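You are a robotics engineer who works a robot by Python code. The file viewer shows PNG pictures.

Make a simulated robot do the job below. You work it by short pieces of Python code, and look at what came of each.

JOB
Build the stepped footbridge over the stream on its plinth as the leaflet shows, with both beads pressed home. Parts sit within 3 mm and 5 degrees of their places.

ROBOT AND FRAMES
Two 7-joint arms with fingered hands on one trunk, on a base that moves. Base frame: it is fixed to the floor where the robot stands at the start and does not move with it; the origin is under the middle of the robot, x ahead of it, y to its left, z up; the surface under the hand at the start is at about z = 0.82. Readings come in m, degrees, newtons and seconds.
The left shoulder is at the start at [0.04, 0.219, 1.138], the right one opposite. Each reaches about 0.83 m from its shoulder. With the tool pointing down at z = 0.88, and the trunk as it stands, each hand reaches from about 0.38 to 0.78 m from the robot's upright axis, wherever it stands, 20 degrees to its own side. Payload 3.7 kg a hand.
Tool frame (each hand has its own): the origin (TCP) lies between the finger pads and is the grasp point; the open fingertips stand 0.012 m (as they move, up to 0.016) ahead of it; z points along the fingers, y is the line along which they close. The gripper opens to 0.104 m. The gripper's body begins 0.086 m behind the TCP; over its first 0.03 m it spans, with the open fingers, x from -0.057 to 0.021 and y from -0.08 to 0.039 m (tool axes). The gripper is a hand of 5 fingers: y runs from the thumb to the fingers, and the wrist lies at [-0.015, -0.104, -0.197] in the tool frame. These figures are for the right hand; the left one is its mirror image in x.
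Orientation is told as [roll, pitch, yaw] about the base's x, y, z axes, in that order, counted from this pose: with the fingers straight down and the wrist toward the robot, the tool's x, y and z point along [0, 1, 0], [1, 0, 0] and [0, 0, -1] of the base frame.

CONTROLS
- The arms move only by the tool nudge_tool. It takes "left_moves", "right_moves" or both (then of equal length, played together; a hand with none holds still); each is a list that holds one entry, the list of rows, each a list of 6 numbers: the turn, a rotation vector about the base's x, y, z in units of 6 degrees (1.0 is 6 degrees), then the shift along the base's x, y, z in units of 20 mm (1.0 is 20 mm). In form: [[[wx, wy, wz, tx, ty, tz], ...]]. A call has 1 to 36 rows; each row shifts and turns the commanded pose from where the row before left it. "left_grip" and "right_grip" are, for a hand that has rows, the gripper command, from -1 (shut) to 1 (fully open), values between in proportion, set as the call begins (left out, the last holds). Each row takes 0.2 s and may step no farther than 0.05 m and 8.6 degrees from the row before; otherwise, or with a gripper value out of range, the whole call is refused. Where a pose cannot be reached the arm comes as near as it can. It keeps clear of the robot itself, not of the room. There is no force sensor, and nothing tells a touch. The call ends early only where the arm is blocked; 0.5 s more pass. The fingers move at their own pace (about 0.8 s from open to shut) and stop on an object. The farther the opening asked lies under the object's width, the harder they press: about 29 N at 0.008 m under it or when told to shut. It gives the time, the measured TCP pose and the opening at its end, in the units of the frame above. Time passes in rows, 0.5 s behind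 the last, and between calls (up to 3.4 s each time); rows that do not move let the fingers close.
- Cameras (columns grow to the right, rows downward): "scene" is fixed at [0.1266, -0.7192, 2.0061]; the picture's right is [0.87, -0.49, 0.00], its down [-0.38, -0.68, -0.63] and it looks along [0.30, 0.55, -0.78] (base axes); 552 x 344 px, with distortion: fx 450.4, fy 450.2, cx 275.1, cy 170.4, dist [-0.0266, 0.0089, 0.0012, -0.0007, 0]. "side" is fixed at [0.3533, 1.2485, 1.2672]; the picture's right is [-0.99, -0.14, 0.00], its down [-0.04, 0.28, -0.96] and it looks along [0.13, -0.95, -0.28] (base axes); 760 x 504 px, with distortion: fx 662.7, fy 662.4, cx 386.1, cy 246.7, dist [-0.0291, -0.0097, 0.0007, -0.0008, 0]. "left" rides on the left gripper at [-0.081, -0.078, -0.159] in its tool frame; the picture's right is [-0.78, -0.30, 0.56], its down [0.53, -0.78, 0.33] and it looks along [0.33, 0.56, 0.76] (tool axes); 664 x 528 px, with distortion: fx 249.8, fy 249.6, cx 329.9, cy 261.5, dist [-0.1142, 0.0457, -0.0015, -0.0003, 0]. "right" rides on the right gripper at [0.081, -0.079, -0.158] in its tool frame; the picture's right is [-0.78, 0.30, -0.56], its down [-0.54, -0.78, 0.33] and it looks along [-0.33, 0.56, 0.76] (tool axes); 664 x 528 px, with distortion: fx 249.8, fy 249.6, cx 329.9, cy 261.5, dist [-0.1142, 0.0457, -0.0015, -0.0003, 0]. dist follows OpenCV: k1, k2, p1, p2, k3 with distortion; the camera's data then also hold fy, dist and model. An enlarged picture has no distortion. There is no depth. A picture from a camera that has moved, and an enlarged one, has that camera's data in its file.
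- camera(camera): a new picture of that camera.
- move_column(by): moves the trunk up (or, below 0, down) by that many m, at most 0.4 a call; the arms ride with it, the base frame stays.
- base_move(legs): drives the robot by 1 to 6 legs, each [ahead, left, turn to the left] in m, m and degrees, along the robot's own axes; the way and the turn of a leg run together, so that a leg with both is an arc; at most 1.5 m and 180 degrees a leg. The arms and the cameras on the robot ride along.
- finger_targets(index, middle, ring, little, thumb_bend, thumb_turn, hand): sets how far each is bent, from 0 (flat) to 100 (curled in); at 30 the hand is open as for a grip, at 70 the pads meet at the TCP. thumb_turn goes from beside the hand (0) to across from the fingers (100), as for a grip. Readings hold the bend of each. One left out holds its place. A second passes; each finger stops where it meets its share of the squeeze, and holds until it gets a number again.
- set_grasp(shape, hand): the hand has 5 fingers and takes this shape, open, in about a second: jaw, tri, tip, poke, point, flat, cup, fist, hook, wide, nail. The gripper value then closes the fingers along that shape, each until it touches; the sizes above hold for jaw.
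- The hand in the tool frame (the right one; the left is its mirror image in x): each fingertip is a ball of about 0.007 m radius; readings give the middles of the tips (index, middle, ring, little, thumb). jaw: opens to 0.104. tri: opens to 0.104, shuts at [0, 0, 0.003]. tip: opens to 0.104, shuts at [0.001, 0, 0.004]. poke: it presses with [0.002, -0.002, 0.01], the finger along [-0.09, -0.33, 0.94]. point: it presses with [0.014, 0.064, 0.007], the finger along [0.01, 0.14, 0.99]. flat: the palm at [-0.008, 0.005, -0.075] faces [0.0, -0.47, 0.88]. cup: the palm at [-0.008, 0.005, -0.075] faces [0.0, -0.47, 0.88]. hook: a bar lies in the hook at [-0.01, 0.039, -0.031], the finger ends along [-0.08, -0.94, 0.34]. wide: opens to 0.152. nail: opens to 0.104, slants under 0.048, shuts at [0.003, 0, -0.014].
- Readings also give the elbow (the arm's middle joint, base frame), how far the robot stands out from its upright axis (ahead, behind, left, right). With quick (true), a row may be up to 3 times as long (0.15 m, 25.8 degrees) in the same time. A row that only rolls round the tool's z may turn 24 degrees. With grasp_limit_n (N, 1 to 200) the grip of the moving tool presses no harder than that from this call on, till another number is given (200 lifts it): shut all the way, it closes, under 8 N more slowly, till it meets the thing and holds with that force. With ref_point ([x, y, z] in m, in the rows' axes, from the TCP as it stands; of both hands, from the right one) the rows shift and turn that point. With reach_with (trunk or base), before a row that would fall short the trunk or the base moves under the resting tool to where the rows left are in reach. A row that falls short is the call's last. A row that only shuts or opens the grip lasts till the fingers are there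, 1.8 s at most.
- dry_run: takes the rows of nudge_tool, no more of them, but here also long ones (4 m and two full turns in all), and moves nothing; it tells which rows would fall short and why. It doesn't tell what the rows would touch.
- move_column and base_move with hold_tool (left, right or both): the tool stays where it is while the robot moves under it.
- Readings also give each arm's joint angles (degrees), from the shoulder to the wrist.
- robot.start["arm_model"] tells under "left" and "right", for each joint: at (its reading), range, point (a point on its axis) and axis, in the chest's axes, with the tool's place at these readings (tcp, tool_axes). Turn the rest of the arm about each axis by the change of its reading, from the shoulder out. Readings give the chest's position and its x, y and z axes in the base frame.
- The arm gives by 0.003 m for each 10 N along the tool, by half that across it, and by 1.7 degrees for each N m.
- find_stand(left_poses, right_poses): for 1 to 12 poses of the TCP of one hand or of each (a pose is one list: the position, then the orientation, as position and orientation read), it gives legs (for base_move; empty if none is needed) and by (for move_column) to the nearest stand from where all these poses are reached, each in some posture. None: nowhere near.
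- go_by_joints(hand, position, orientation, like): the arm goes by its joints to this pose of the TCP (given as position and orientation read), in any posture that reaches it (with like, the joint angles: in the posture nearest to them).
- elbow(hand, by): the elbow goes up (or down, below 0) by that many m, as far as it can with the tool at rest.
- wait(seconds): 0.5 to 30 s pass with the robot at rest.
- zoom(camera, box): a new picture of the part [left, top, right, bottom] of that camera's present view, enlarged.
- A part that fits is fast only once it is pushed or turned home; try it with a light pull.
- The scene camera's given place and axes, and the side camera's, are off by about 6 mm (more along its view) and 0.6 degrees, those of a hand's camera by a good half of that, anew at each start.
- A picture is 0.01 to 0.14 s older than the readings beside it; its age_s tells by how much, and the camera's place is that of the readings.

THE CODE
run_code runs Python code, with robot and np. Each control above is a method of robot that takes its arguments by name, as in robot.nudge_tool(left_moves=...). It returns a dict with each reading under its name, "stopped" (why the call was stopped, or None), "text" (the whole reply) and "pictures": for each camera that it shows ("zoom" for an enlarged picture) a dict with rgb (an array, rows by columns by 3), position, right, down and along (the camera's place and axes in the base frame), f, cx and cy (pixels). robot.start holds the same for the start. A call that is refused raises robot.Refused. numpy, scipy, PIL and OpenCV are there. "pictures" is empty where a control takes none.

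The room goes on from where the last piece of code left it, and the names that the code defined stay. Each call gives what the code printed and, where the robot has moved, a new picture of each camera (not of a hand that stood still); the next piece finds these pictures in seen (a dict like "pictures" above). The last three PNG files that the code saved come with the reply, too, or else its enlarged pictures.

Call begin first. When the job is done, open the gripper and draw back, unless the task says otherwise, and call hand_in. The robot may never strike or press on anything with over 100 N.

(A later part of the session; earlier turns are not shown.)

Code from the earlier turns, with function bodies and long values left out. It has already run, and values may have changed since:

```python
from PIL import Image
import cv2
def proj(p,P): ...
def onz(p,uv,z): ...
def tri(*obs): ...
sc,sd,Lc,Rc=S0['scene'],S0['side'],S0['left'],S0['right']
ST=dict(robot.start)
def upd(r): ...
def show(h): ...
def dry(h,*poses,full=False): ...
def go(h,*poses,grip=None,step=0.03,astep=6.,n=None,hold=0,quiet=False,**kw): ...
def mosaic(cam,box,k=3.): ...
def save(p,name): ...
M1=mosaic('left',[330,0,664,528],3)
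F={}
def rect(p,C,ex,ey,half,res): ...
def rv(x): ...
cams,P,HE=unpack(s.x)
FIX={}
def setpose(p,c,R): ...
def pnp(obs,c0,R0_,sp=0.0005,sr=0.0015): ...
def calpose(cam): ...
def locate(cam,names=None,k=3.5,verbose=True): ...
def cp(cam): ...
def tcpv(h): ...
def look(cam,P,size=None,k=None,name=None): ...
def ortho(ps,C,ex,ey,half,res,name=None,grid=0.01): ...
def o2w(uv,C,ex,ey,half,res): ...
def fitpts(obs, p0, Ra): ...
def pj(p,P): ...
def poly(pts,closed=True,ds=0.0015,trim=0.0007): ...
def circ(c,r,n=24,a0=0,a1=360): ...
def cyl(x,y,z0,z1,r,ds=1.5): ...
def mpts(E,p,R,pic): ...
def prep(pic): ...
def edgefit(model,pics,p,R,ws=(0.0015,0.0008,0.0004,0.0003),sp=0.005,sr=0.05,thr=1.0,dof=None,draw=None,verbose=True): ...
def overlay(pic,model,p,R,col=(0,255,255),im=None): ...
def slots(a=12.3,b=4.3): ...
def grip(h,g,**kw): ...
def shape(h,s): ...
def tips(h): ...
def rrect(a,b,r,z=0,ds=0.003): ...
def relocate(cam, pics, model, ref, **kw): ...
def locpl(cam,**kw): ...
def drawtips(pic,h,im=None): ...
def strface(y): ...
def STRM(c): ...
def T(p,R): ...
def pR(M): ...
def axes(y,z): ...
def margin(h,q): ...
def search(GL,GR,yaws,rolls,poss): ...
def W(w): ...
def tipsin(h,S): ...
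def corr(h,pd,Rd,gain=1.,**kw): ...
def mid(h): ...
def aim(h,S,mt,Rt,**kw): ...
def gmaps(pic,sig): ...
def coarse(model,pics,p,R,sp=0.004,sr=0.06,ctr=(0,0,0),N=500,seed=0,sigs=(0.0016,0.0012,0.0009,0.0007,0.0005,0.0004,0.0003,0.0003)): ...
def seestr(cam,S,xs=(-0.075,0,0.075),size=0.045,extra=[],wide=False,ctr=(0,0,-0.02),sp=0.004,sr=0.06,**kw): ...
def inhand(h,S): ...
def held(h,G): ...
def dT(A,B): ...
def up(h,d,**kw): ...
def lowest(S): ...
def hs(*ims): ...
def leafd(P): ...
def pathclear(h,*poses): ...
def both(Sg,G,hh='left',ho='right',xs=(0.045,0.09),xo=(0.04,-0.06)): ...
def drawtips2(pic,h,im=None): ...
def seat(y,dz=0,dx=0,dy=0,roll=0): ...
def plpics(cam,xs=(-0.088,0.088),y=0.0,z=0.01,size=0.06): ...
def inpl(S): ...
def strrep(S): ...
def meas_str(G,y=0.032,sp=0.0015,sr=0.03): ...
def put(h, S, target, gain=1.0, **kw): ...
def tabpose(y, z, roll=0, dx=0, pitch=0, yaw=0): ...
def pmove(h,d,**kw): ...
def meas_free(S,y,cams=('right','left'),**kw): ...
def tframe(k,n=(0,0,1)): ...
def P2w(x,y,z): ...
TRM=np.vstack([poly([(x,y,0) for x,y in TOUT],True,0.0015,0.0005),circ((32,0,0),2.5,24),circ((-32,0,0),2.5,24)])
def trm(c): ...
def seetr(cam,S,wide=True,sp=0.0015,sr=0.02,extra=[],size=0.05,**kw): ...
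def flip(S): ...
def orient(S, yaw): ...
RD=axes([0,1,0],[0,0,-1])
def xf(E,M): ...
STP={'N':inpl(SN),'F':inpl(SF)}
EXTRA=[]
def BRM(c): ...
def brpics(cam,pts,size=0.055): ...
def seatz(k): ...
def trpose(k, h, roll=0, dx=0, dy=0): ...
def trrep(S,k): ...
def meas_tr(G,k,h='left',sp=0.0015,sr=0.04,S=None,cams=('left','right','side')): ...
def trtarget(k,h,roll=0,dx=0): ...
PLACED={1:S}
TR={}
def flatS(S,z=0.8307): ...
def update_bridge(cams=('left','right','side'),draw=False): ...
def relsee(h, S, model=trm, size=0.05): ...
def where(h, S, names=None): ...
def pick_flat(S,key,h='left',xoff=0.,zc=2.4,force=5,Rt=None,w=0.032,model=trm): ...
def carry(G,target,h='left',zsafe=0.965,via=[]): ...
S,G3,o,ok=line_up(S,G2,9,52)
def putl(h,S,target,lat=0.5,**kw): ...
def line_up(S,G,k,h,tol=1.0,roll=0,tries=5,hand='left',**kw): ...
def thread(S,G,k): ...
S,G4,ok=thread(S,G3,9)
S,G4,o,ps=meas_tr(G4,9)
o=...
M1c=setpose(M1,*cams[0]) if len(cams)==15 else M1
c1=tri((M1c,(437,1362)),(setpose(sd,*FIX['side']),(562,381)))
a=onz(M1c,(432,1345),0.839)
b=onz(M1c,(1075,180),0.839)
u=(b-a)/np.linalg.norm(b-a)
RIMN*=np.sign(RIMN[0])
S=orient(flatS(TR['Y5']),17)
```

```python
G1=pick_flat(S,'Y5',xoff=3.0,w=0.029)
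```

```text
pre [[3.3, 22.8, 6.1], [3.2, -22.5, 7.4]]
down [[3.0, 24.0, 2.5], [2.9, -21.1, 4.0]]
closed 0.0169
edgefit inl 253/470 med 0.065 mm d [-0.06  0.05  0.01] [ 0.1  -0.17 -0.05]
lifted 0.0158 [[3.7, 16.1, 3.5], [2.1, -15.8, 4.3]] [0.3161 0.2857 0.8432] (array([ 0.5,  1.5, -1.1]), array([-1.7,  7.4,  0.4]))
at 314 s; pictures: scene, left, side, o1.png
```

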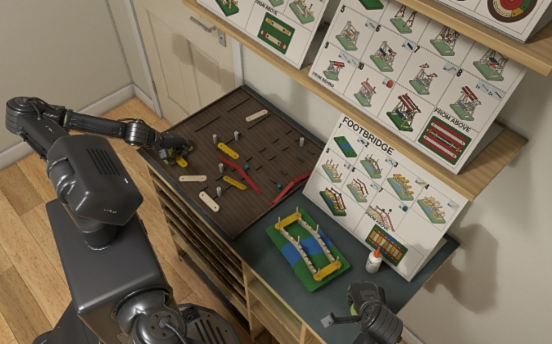

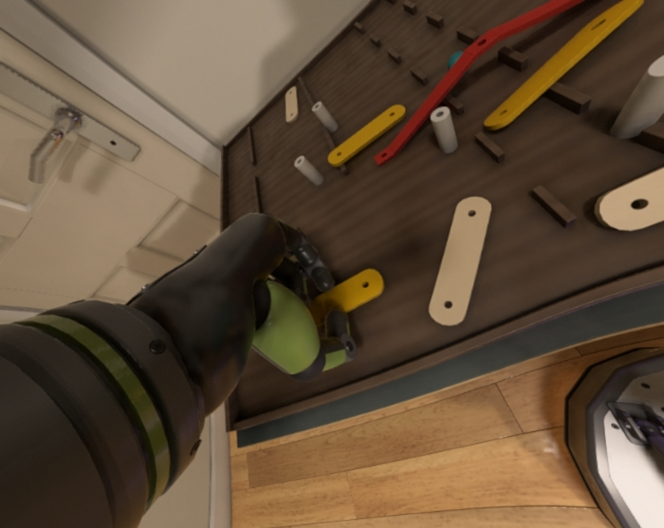

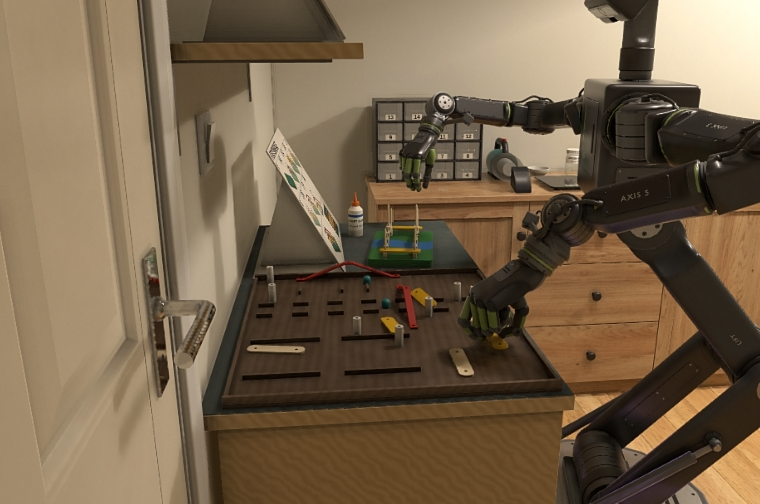

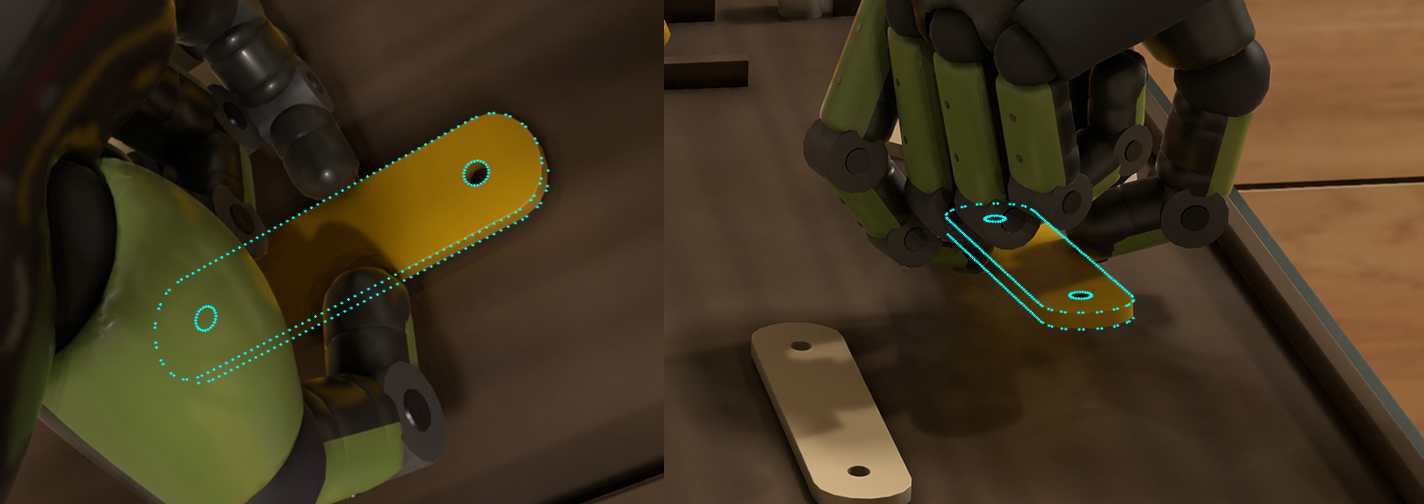

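```python
carry(G1,trtarget(3,55,5));update_bridge()
S,G2,o,ps=meas_tr(G1,3);print(dT(G1,G2))
putl('left',S,trtarget(3,30,5),lat=1,step=0.006,astep=2)
S,G2,o,ps=meas_tr(G2,3)
save(hs(look('right',P2w(-10,32,85),0.045),look('side',P2w(-10,32,85),k=6.5)),'o2.png')
```

```text
left clear shelf 0.076 leaflet 0.121 lowest z 0.819
left at [ 0.5154 -0.1672  0.9158] [-7.3, -6.5, -86.8] err mm [ 3.  -0.9 -3.5] deg [ 0.1 -0.3 -0.3] w 0.0167
plinth vs map (array([-0.1,  0. , -0. ]), array([ 0. , -0. , -0.1]))
tabs [-88.51 -31.54  -9.4 ] [ 87.49 -32.15  -9.4 ] rot [ 0.  -0.  -0.2]
tabs [-88.57  32.52  -9.4 ] [87.43 31.99 -9.4 ] rot [-0.    0.   -0.18]
edgefit inl 285/702 med 0.127 mm d [-0.01  0.04 -0.03] [-0.18  0.    0.07]
holes vs pegs N [ 2.73  4.4  48.5 ] F [ 2.39  3.99 54.94] tilt [ 7.9  5.8 -0. ]
(array([ 0.3, -0.8,  0.4]), array([2.7, 5.7, 0.4]))
left at [ 0.5087 -0.1628  0.8958] [-13.4, -3.5, -86.3] err mm [ 1.3  0.9 -1.9] deg [ 0.2 -0.  -0.2] w 0.0169
edgefit inl 309/702 med 0.097 mm d [ 0.01  0.01 -0.02] [0.06 0.04 0.05]
holes vs pegs N [-0.2  -1.43 30.87] F [-2.55 -1.55 30.93] tilt [3.9 0.1 2.2]
at 324 s; pictures: scene, left, side, o1.png, o2.png
```

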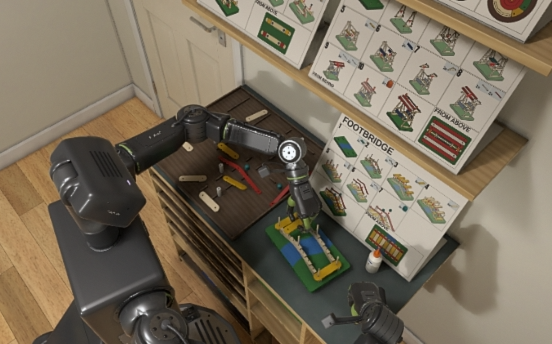

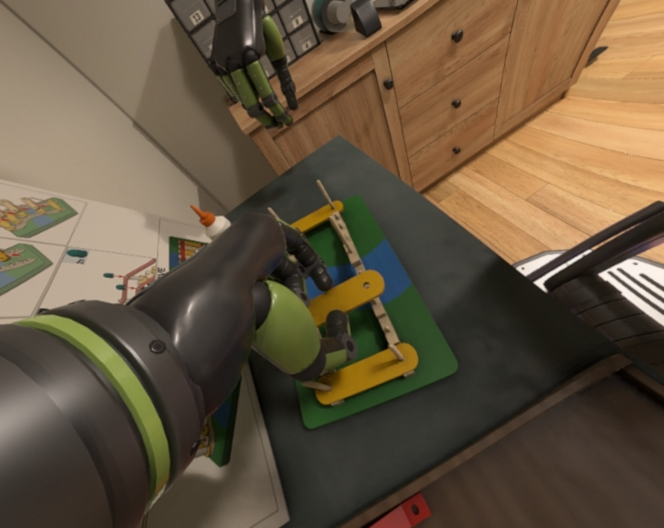

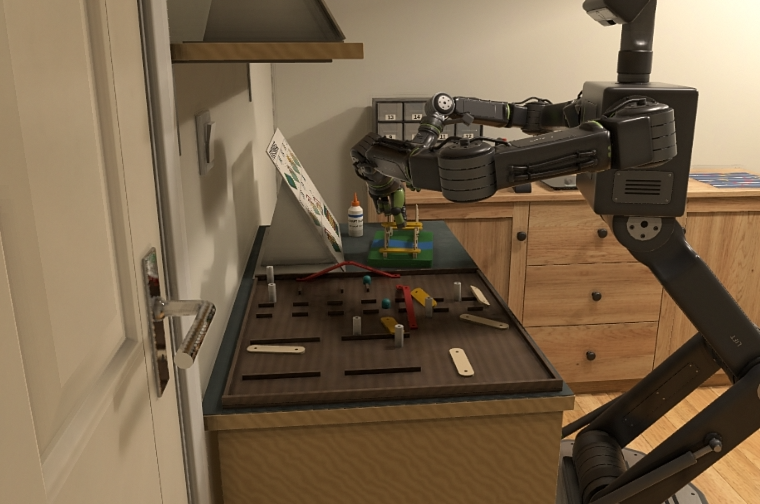

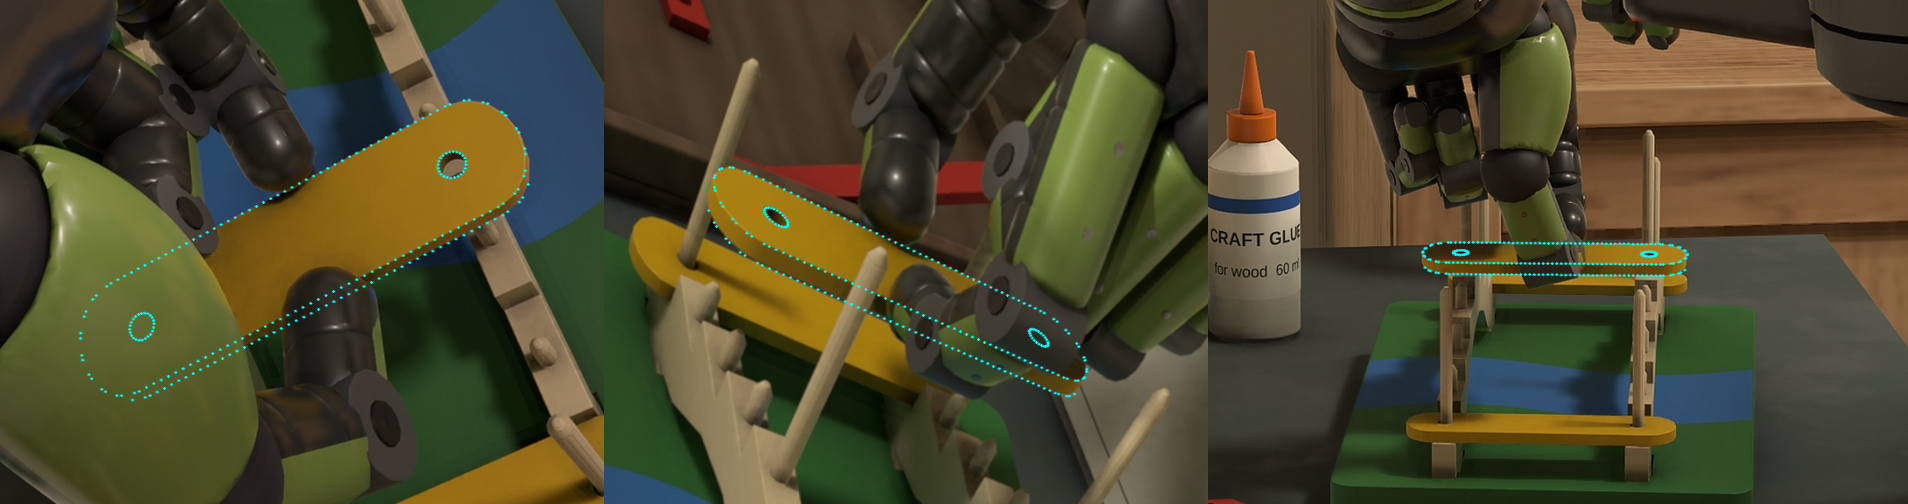

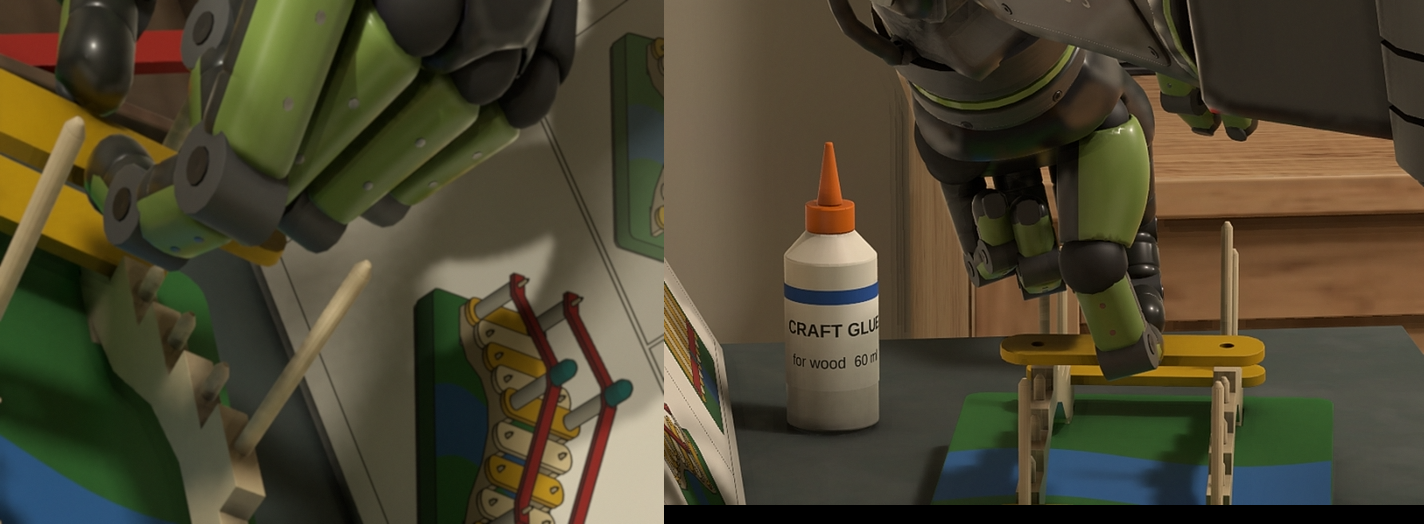

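```python
S,G3,o,ok=line_up(S,G2,3,11,roll=4)
if ok:
    putl('left',S,trtarget(3,2.5,4),step=0.003,astep=2,quiet=True)
    S,G4,o,ps=meas_tr(G3,3);print(dT(G3,G4))
    if o[:,2].max()<6 and np.hypot(o[:,0],o[:,1]).max()<1.6:
        grip('left',W(0.030))
        S,_,o,ps=meas_tr(None,3,S=pR(trtarget(3,0)))
```

```text
edgefit inl 267/702 med 0.132 mm d [ 0.    0.05 -0.04] [-0.4   0.07  0.19]
holes vs pegs N [ 0.95 -0.95 12.11] F [ 0.61 -1.03 11.86] tilt [ 4.8 -0.2  0.4]
edgefit inl 291/702 med 0.098 mm d [ 0.02 -0.11 -0.07] [ 0.01  0.17 -0.11]
holes vs pegs N [-0.03  0.3  10.12] F [ 0.59  0.21 10.21] tilt [ 3.9  0.1 -0.5]
edgefit inl 250/704 med 0.126 mm d [ 0.05 -0.21 -0.14] [-0.21  0.13 -0.25]
holes vs pegs N [0.11 0.37 5.56] F [0.85 0.12 0.86] tilt [ 2.9 -4.2 -0.5]
(array([-0.1,  0.6, -0.6]), array([-0.7, -4.6, -0.3]))
edgefit inl 263/703 med 0.123 mm d [-0.17 -0.22 -0.27] [ 0.19  0.1  -0.12]
holes vs pegs N [ 0.72 -0.02  0.1 ] F [ 0.95 -0.11 -0.39] tilt [ 0.  -0.4 -0.2]
at 328 s; pictures: scene, left, side, o1.png
```

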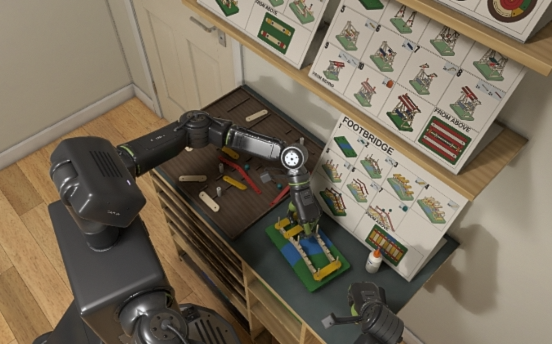

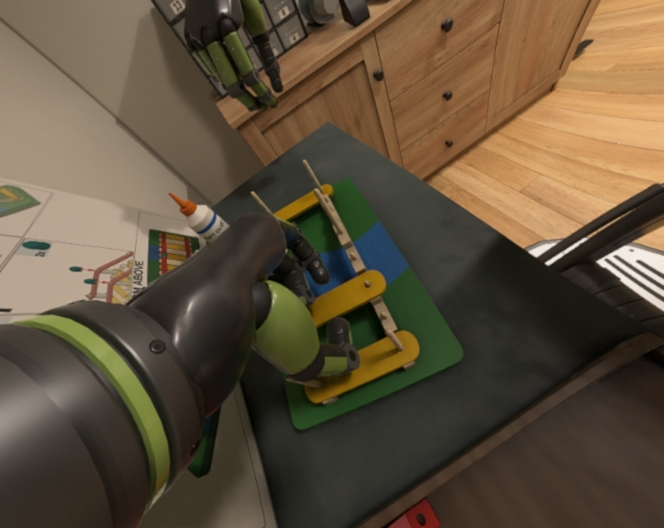

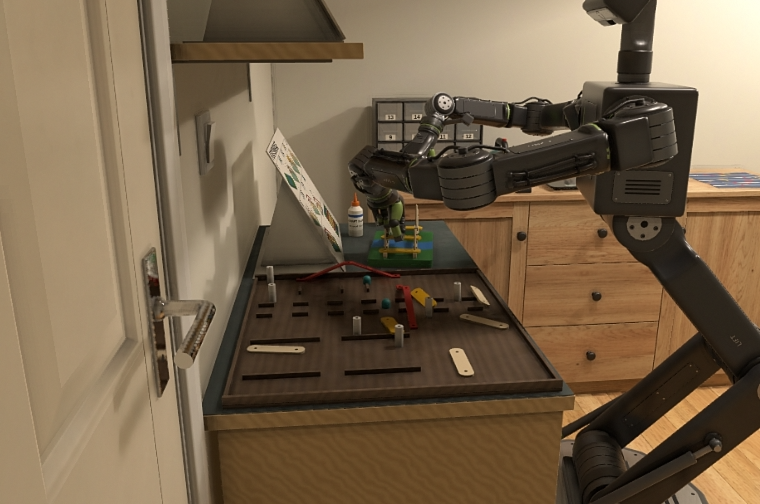

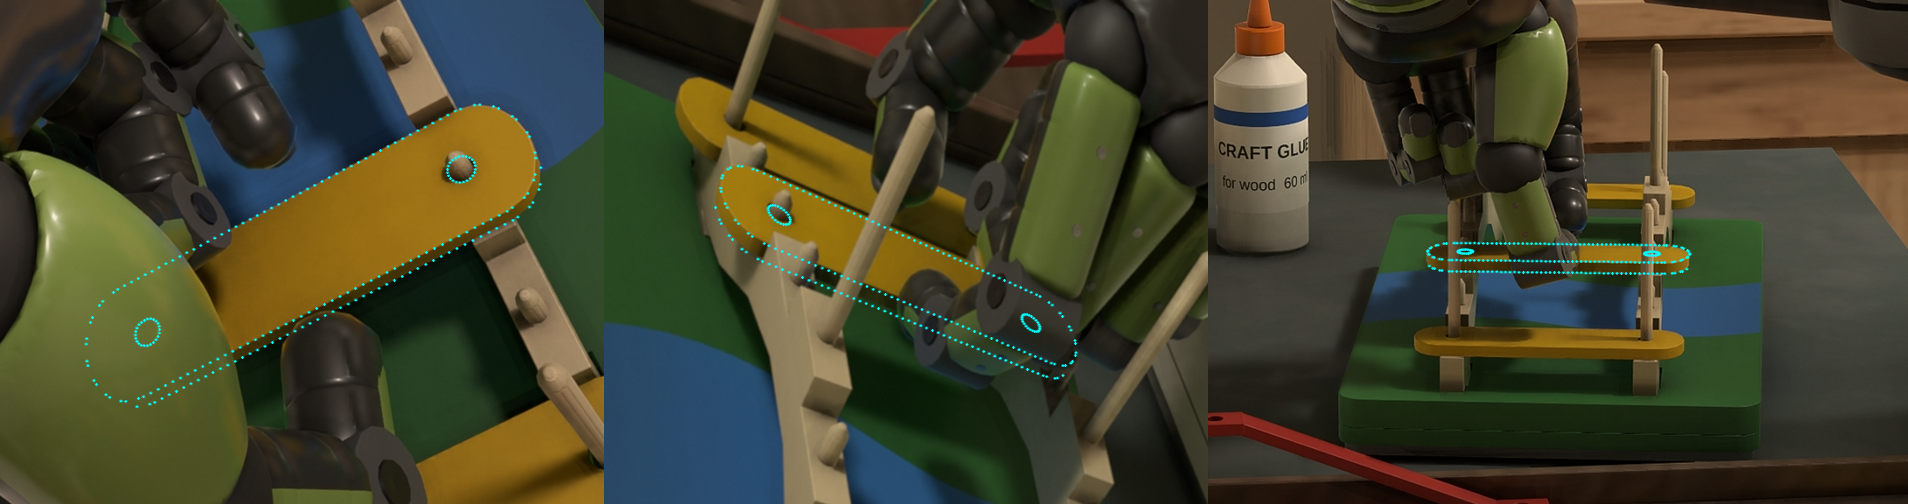

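```python
up('left',0.075,step=0.015)
EXTRA.append((TRM,inpl(S)));PLACED[3]=S
for nm in 'NF': STP[nm][0,3]=-0.0001
go('left',([0.48,0.02,0.97],[0,0,-60]),([0.50,0.30,0.96],[0,15,-20]))
locate('left')
def mos(cam,box,k=3):
    M=mosaic(cam,box,k);return setpose(M,*cp(cam))
Ma=mos('left',[250,0,664,528],2.5)
def traymap(M,z=0.8306,name='o1.png'):
    im=rect(M,[0.53,0.19,z],[0,-1,0],[-1,0,0],(0.28,0.27),0.0005)
    im=np.clip(255*(im/255.)**0.7,0,255).astype(np.uint8)
    for x in np.arange(0.30,0.8,0.05):
        v=int((0.27-(x-0.53))/0.0005);cv2.putText(im,'%.2f'%x,(2,v),0,0.45,(0,255,255),1)
        for y in np.arange(-0.05,0.46,0.05): cv2.circle(im,(int((0.28-(y-0.19))/0.0005),v),2,(0,255,255),-1)
    for y in np.arange(-0.05,0.46,0.05): cv2.putText(im,'%.2f'%y,(int((0.28-(y-0.19))/0.0005)-15,1070),0,0.45,(0,255,255),1)
    save(im,name)
traymap(Ma)
```

```text
left at [ 0.5133 -0.164   0.9418] [-13.2, -3.0, -88.0] err mm [ 4.   0.2 -2.4] deg [ 0.2 -0.2 -0. ] w 0.0298
left at [0.5027 0.3001 0.9577] [0.2, 14.9, -20.0] err mm [ 2.7  0.1 -2.3] deg [ 0.1 -0.2 -0.1] w 0.0298
locate left 19 shift [-0.94 -0.13 -0.34] maxres 5.3
at 334 s; pictures: scene, left, side, o1.png
```

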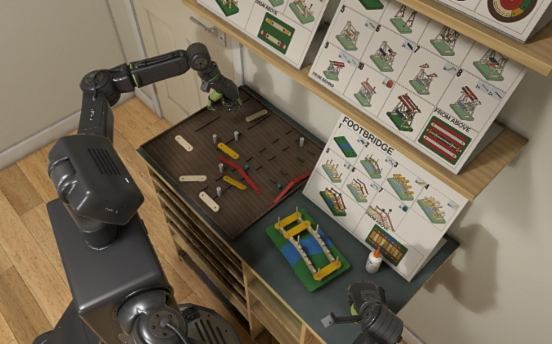

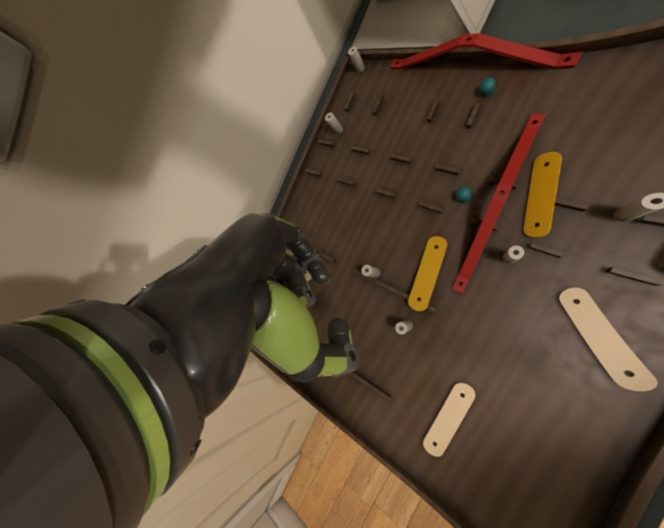

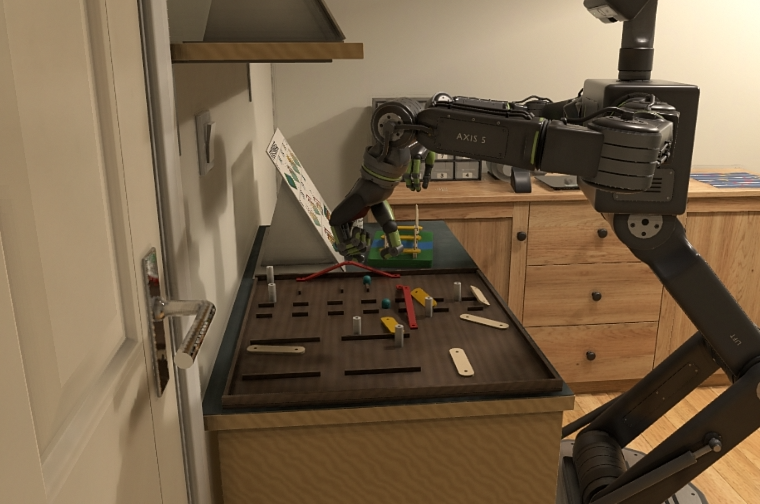

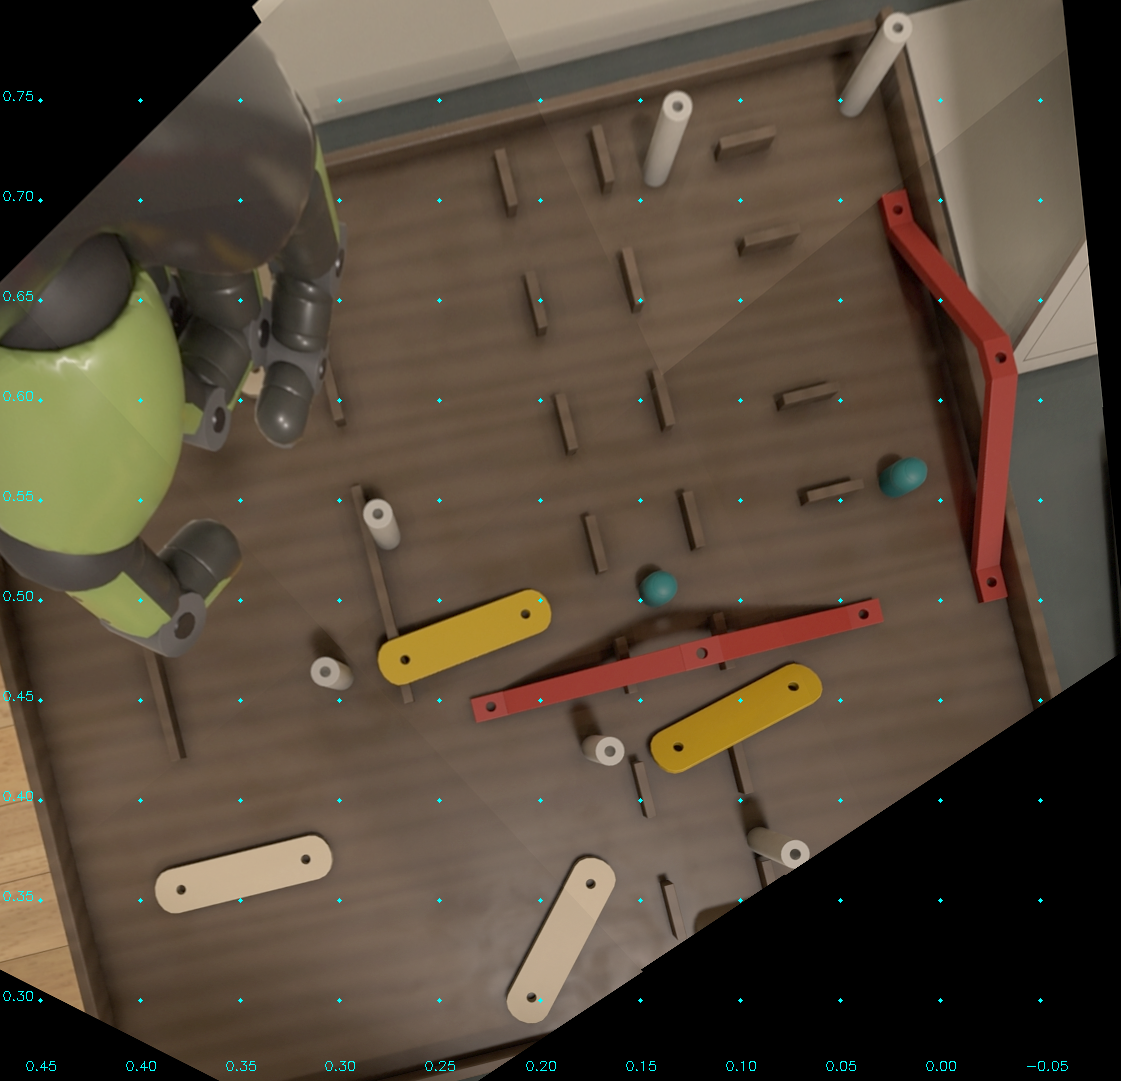

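```python
def rframe(k):
    x=F[k+'b']-F[k+'a'];x[2]=0;x/=np.linalg.norm(x);return F[k+'m'].copy(),np.c_[x,np.cross([0,0,1],x),[0,0,1]]
RL={k:rframe(k) for k in('R1','R2')}
p,R=RL['R1'];a=ortho(look('left',p,0.03),p,R[:,0],-R[:,1],(0.02,0.012),0.0001,'o1.png',grid=0.002);a=np.array(Image.open('o1.png'))
b=ortho(look('left',F['R1b'],0.03),F['R1b'],R[:,0],-R[:,1],(0.02,0.012),0.0001,'o1.png',grid=0.002);b=np.array(Image.open('o1.png'))
c=ortho(look('left',F['S2'],0.03),F['S2'],R[:,0],-R[:,1],(0.012,0.012),0.0001,'o1.png',grid=0.002);c=np.array(Image.open('o1.png'))
save(hs(a,b,c),'o1.png')
lb=look('left',[0.505,0.14,0.835],k=6.5);sb=look('side',[0.505,0.14,0.835],k=6.5)
lb2=look('left',[0.556,0.022,0.835],k=6.5)
def crop(p,P,r=70,s=3):
    u=proj(p,P).astype(int);return cv2.resize(np.pad(p['rgb'],((r,r),(r,r),(0,0)))[u[1]:u[1]+2*r,u[0]:u[0]+2*r],None,fx=s,fy=s,interpolation=cv2.INTER_CUBIC)
sb2=look('side',[0.556,0.022,0.835],k=6.5)
save(hs(crop(lb,[0.505,0.14,0.835]),crop(sb,[0.505,0.14,0.835]),crop(lb2,[0.556,0.022,0.835]),crop(sb2,[0.556,0.022,0.835])),'o2.png')
```

```text
at 334 s; pictures: o1.png, o2.png
```

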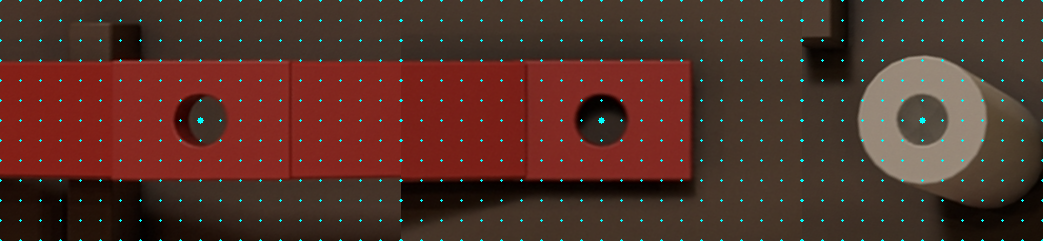

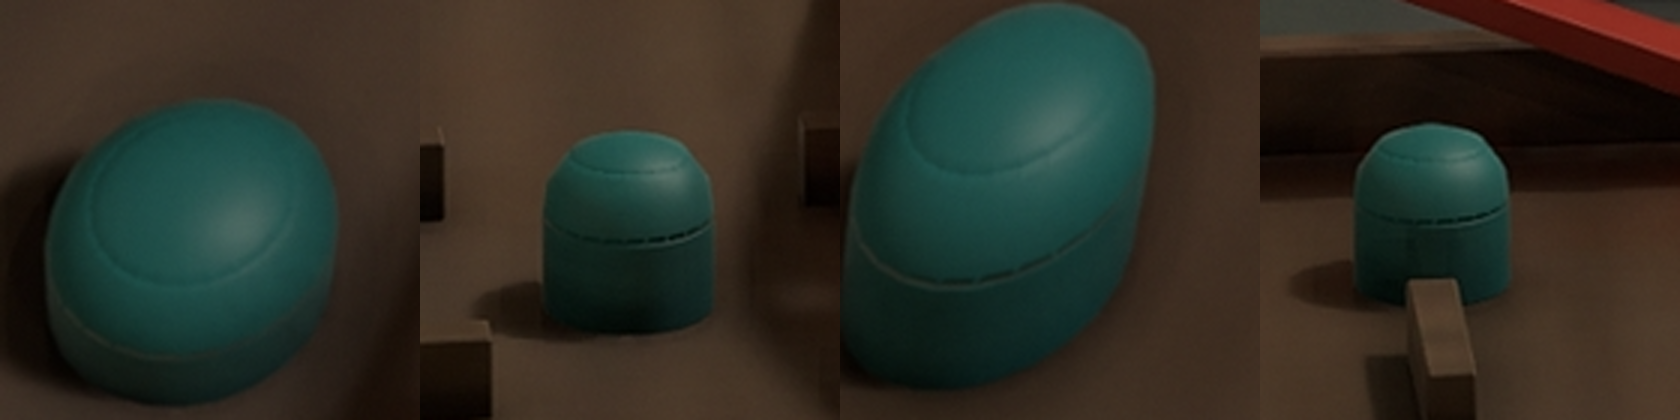

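```python
prof=[(-105,-32),(-88.5,-32),(-9,0),(9,0),(88.5,-32),(105,-32)]
RTOP=np.vstack([poly([(x,s_*6,z) for x,z in prof],False,0.002) for s_ in(-1,1)]+[poly([(s_*105,-6,-32),(s_*105,6,-32)],False,0.001) for s_ in(-1,1)]+[circ((x,0,z),2.6,20) for x,z in((-96,-32),(0,0),(96,-32))])
_RB={s_:poly([(x,s_*6,z-4) for x,z in prof],False,0.003) for s_ in(-1,1)}
def rlm(c): return RTOP if abs(c[1])/np.linalg.norm(c)<0.2 else np.vstack([RTOP,_RB[1 if c[1]>0 else -1]])
def seerl(cam,S,xs=(0.07,0.0,-0.07),extra=[],sp=0.002,sr=0.03,verbose=True):
    ps=[look(cam,S[0]+S[1]@np.array([x,0,-0.015]),0.045) for x in xs]+extra
    S=coarse(rlm,ps,*S,sp=sp,sr=sr,N=300);return edgefit(rlm,ps,*S,ws=(0.0008,0.0004,0.0003),verbose=verbose),ps
S=orient(RL['R1'],14)
shape('left','tri');grip('left',W(0.024))
aim('left',S,[0,0,50],RD);aim('left',S,[0,0,14],RD,step=0.012)
where('left',S);print(tipsin('left',S)[[0,1,4]].tolist())
aim('left',S,[0,0,-2.4],RD,step=0.005);where('left',S);tp=tipsin('left',S)[[0,1,4]];print(tp.tolist())
m_=((tp[0]+tp[1])/2+tp[2])/2
if np.abs(m_-[0,0,-2.4]).max()>1.0: aim('left',S,[0,0,-2.4],RD,gain=0.6);where('left',S);print(tipsin('left',S)[[0,1,4]].tolist())
S,ps=seerl('left',S,extra=[look('side',S[0],k=6)],sp=0.0005,sr=0.005)
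save(hs(drawtips(ps[1],'left',overlay(ps[1],rlm,*S)),overlay(ps[-1],rlm,*S)),'o1.png')
```

```text
left at [0.4681 0.1305 0.9166] [-0.1, 0.1, 14.0] err mm [ 1.2 -0.9 -1.8] deg [0.1 0.  0. ] w 0.0246
left at [0.4715 0.1324 0.8806] [-0.1, 0.1, 13.9] err mm [ 2.6 -0.4 -1.2] deg [-0.   0.1 -0. ] w 0.0246
[[8.9, 19.6, 14.3], [-9.1, 19.2, 14.4], [-0.3, -19.3, 15.6]]
left at [0.4705 0.1291 0.8643] [0.2, -0.2, 13.8] err mm [ 1.6 -3.5 -0.1] deg [ 0.1 -0.1 -0.3] w 0.0246
[[9.6, 19.8, -3.1], [-8.4, 19.4, -2.8], [0.4, -19.1, -1.9]]
edgefit inl 477/940 med 0.100 mm d [-0.04  0.01  0.1 ] [-0.02  0.03 -0.06]
at 342 s; pictures: scene, left, side, o1.png
```

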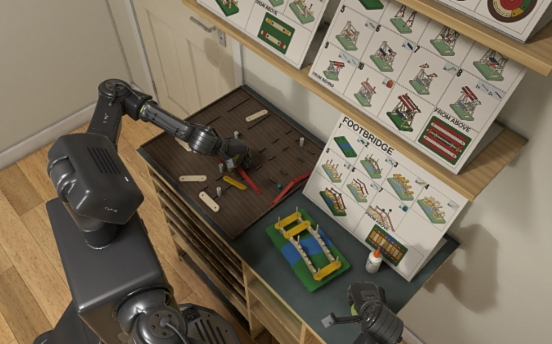

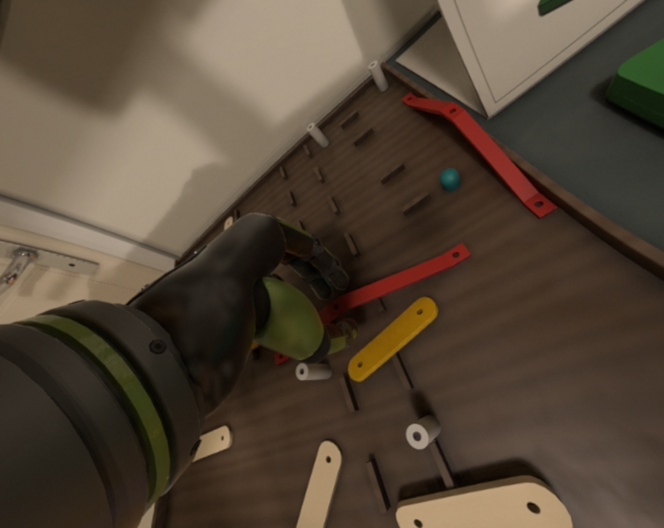

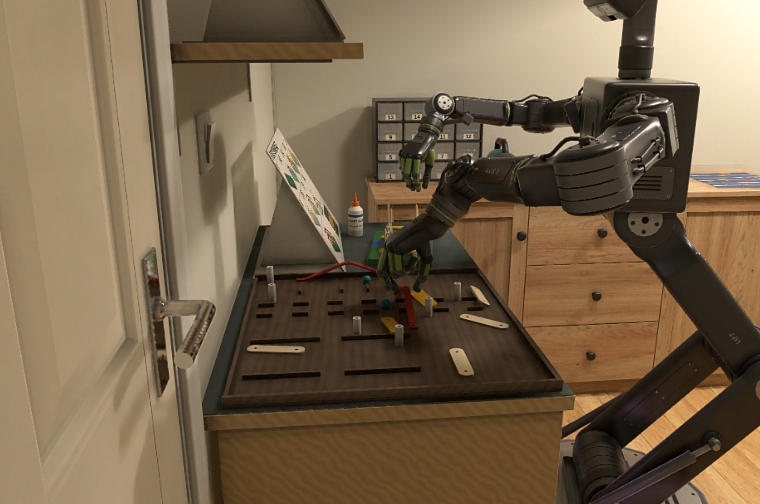

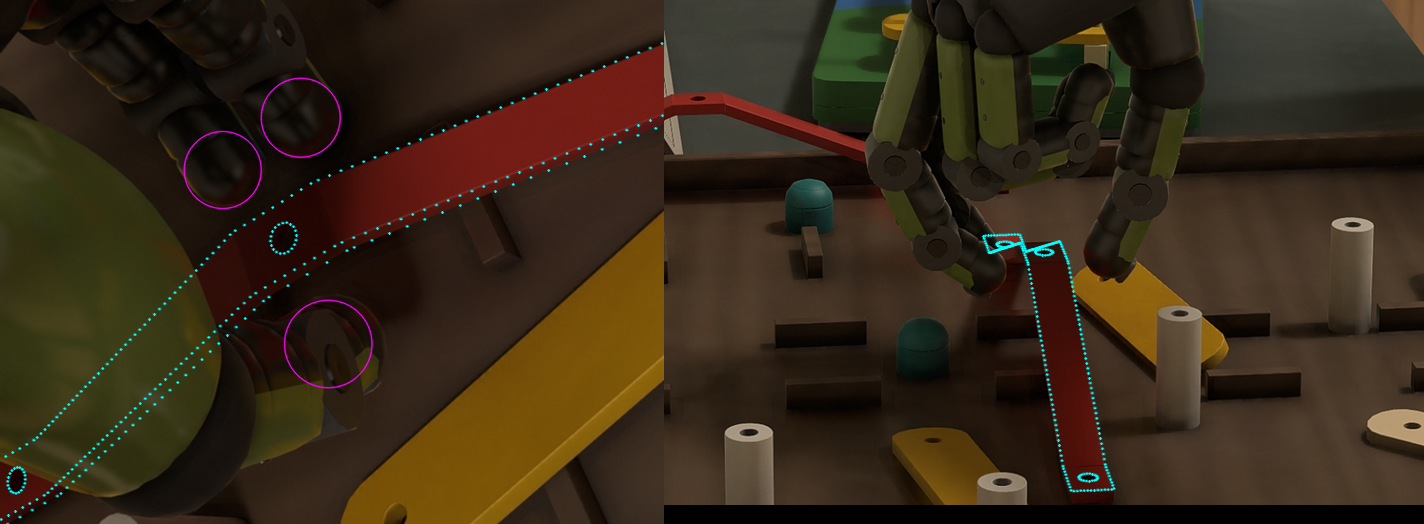

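```python
G0=inhand('left',S)
for n in('R1a','R1m','R1b'): F.pop(n)
grip('left',-1,grasp_limit_n=5);upd(robot.wait(seconds=1.5))
up('left',0.016,step=0.008);upd(robot.wait(seconds=2))
where('left',S);S,ps=seerl('left',held('left',G0),extra=[look('side',S[0],k=6)],sp=0.002,sr=0.06);G1=inhand('left',S);print(dT(G0,G1),tipsin('left',S)[[0,1,4]].tolist(),ST['left_gripper_width'])
save(hs(drawtips(ps[1],'left',overlay(ps[1],rlm,*S)),overlay(ps[-1],rlm,*S)),'o1.png')
```

```text
left at [0.4695 0.1312 0.8792] [0.2, -0.2, 13.8] err mm [ 0.6 -1.4 -1.2] deg [ 0.1 -0.1 -0.3] w 0.0088
edgefit inl 459/933 med 0.097 mm d [-0.01 -0.04  0.08] [-0.04  0.08 -0.04]
(array([ 0.3, -0.9, -0.3]), array([-1.6, -0.7,  1.9])) [[9.1, 10.8, -2.2], [-7.2, 11.7, -2.0], [-0.6, -11.6, -2.0]] 0.0088
at 347 s; pictures: scene, left, side, o1.png
```

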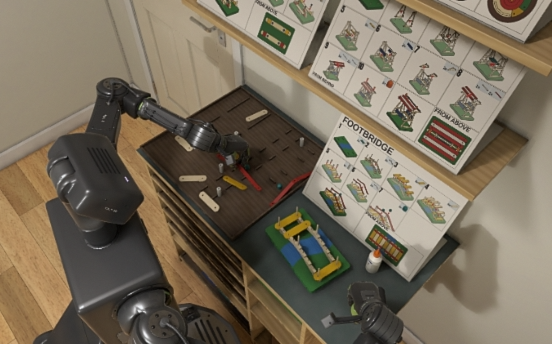

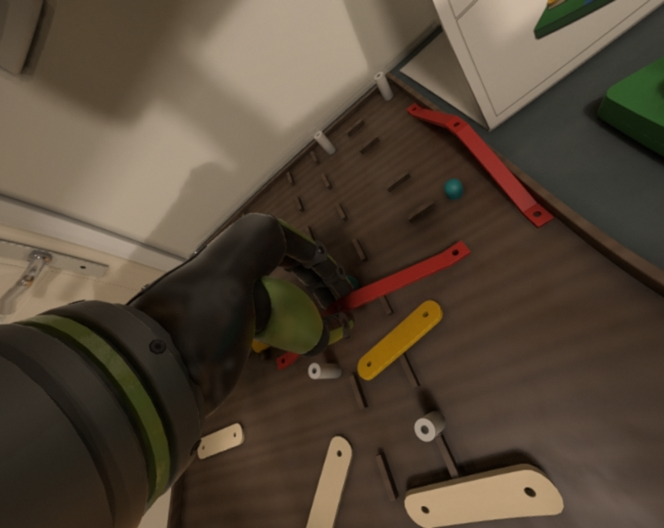

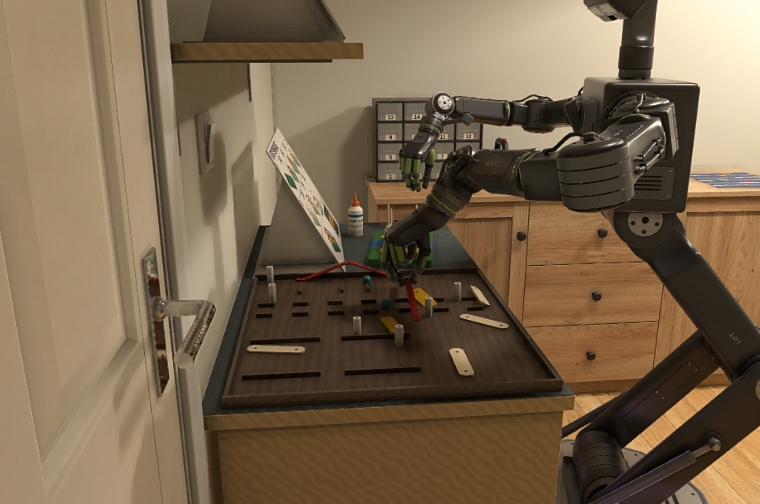

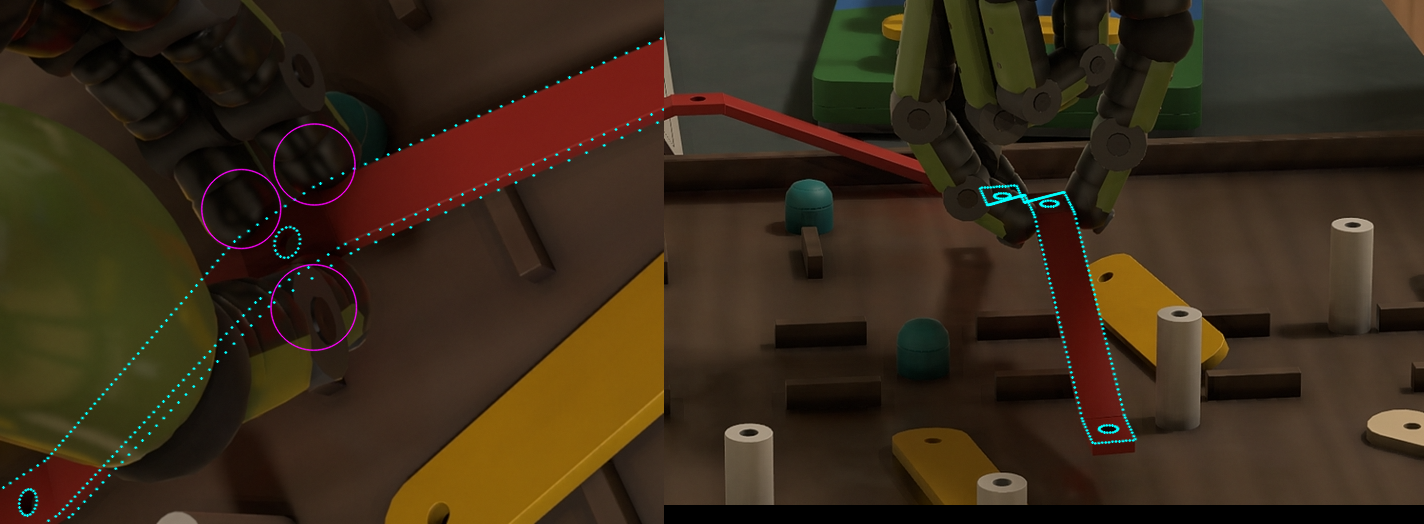

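```python
TG=T([0.622,0.165,0.8626],rv([0,0,np.radians(14-90)]))
up('left',0.035,step=0.012)
tg=pR(TG@np.linalg.inv(G1))
pathclear('left',(tg[0]+[0,0,0.05],tg[1]),tg)
go('left',(tg[0]+[0,0,0.05],tg[1]),(tg[0]+[0,0,0.012],tg[1]),step=0.015)
where('left',None);Sx=held('left',G1);S,ps=seerl('left',Sx,extra=[look('side',Sx[0],k=6)]);G2=inhand('left',S);print(dT(G1,G2),dT(TG,T(*S)))
t2=TG.copy();t2[2,3]-=0.0005
put('left',S,t2,step=0.004,astep=1.5)
where('left',None);Sx=held('left',G2);S,ps=seerl('left',Sx,extra=[look('side',Sx[0],k=6)]);print(dT(TG,T(*S)))
save(hs(drawtips(ps[1],'left',overlay(ps[1],rlm,*S)),overlay(ps[-1],rlm,*S)),'o1.png')
```

```text
left at [0.4687 0.1311 0.914 ] [0.2, -0.2, 13.8] err mm [-0.2 -1.5 -1.4] deg [ 0.1 -0.1 -0.3] w 0.0056
left clear shelf 0.100 leaflet 0.159 lowest z 0.849
left at [0.6254 0.1649 0.8753] [1.2, -1.8, 11.7] err mm [ 2.1 -0.4 -0.6] deg [ 0.3  0.  -0.2] w 0.0072
edgefit inl 463/941 med 0.093 mm d [-0.07  0.05  0.15] [-0.07  0.07 -0.03]
(array([-0.5,  0.3, -0.2]), array([-0.1, -0.4, -0.6])) (array([-0.5,  1.4, 12. ]), array([-0.1, -0.1, -0.7]))
left at [0.6242 0.1642 0.8641] [1.2, -1.8, 12.2] err mm [ 2.1 -0.3  0.7] deg [ 0.1  0.2 -0.4] w 0.0072
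edgefit inl 465/939 med 0.101 mm d [-0.04  0.1   0.17] [-0.11  0.16 -0.08]
(array([0.5, 0.4, 0. ]), array([-0.2,  0. , -0.1]))
at 353 s; pictures: scene, left, side, o1.png
```

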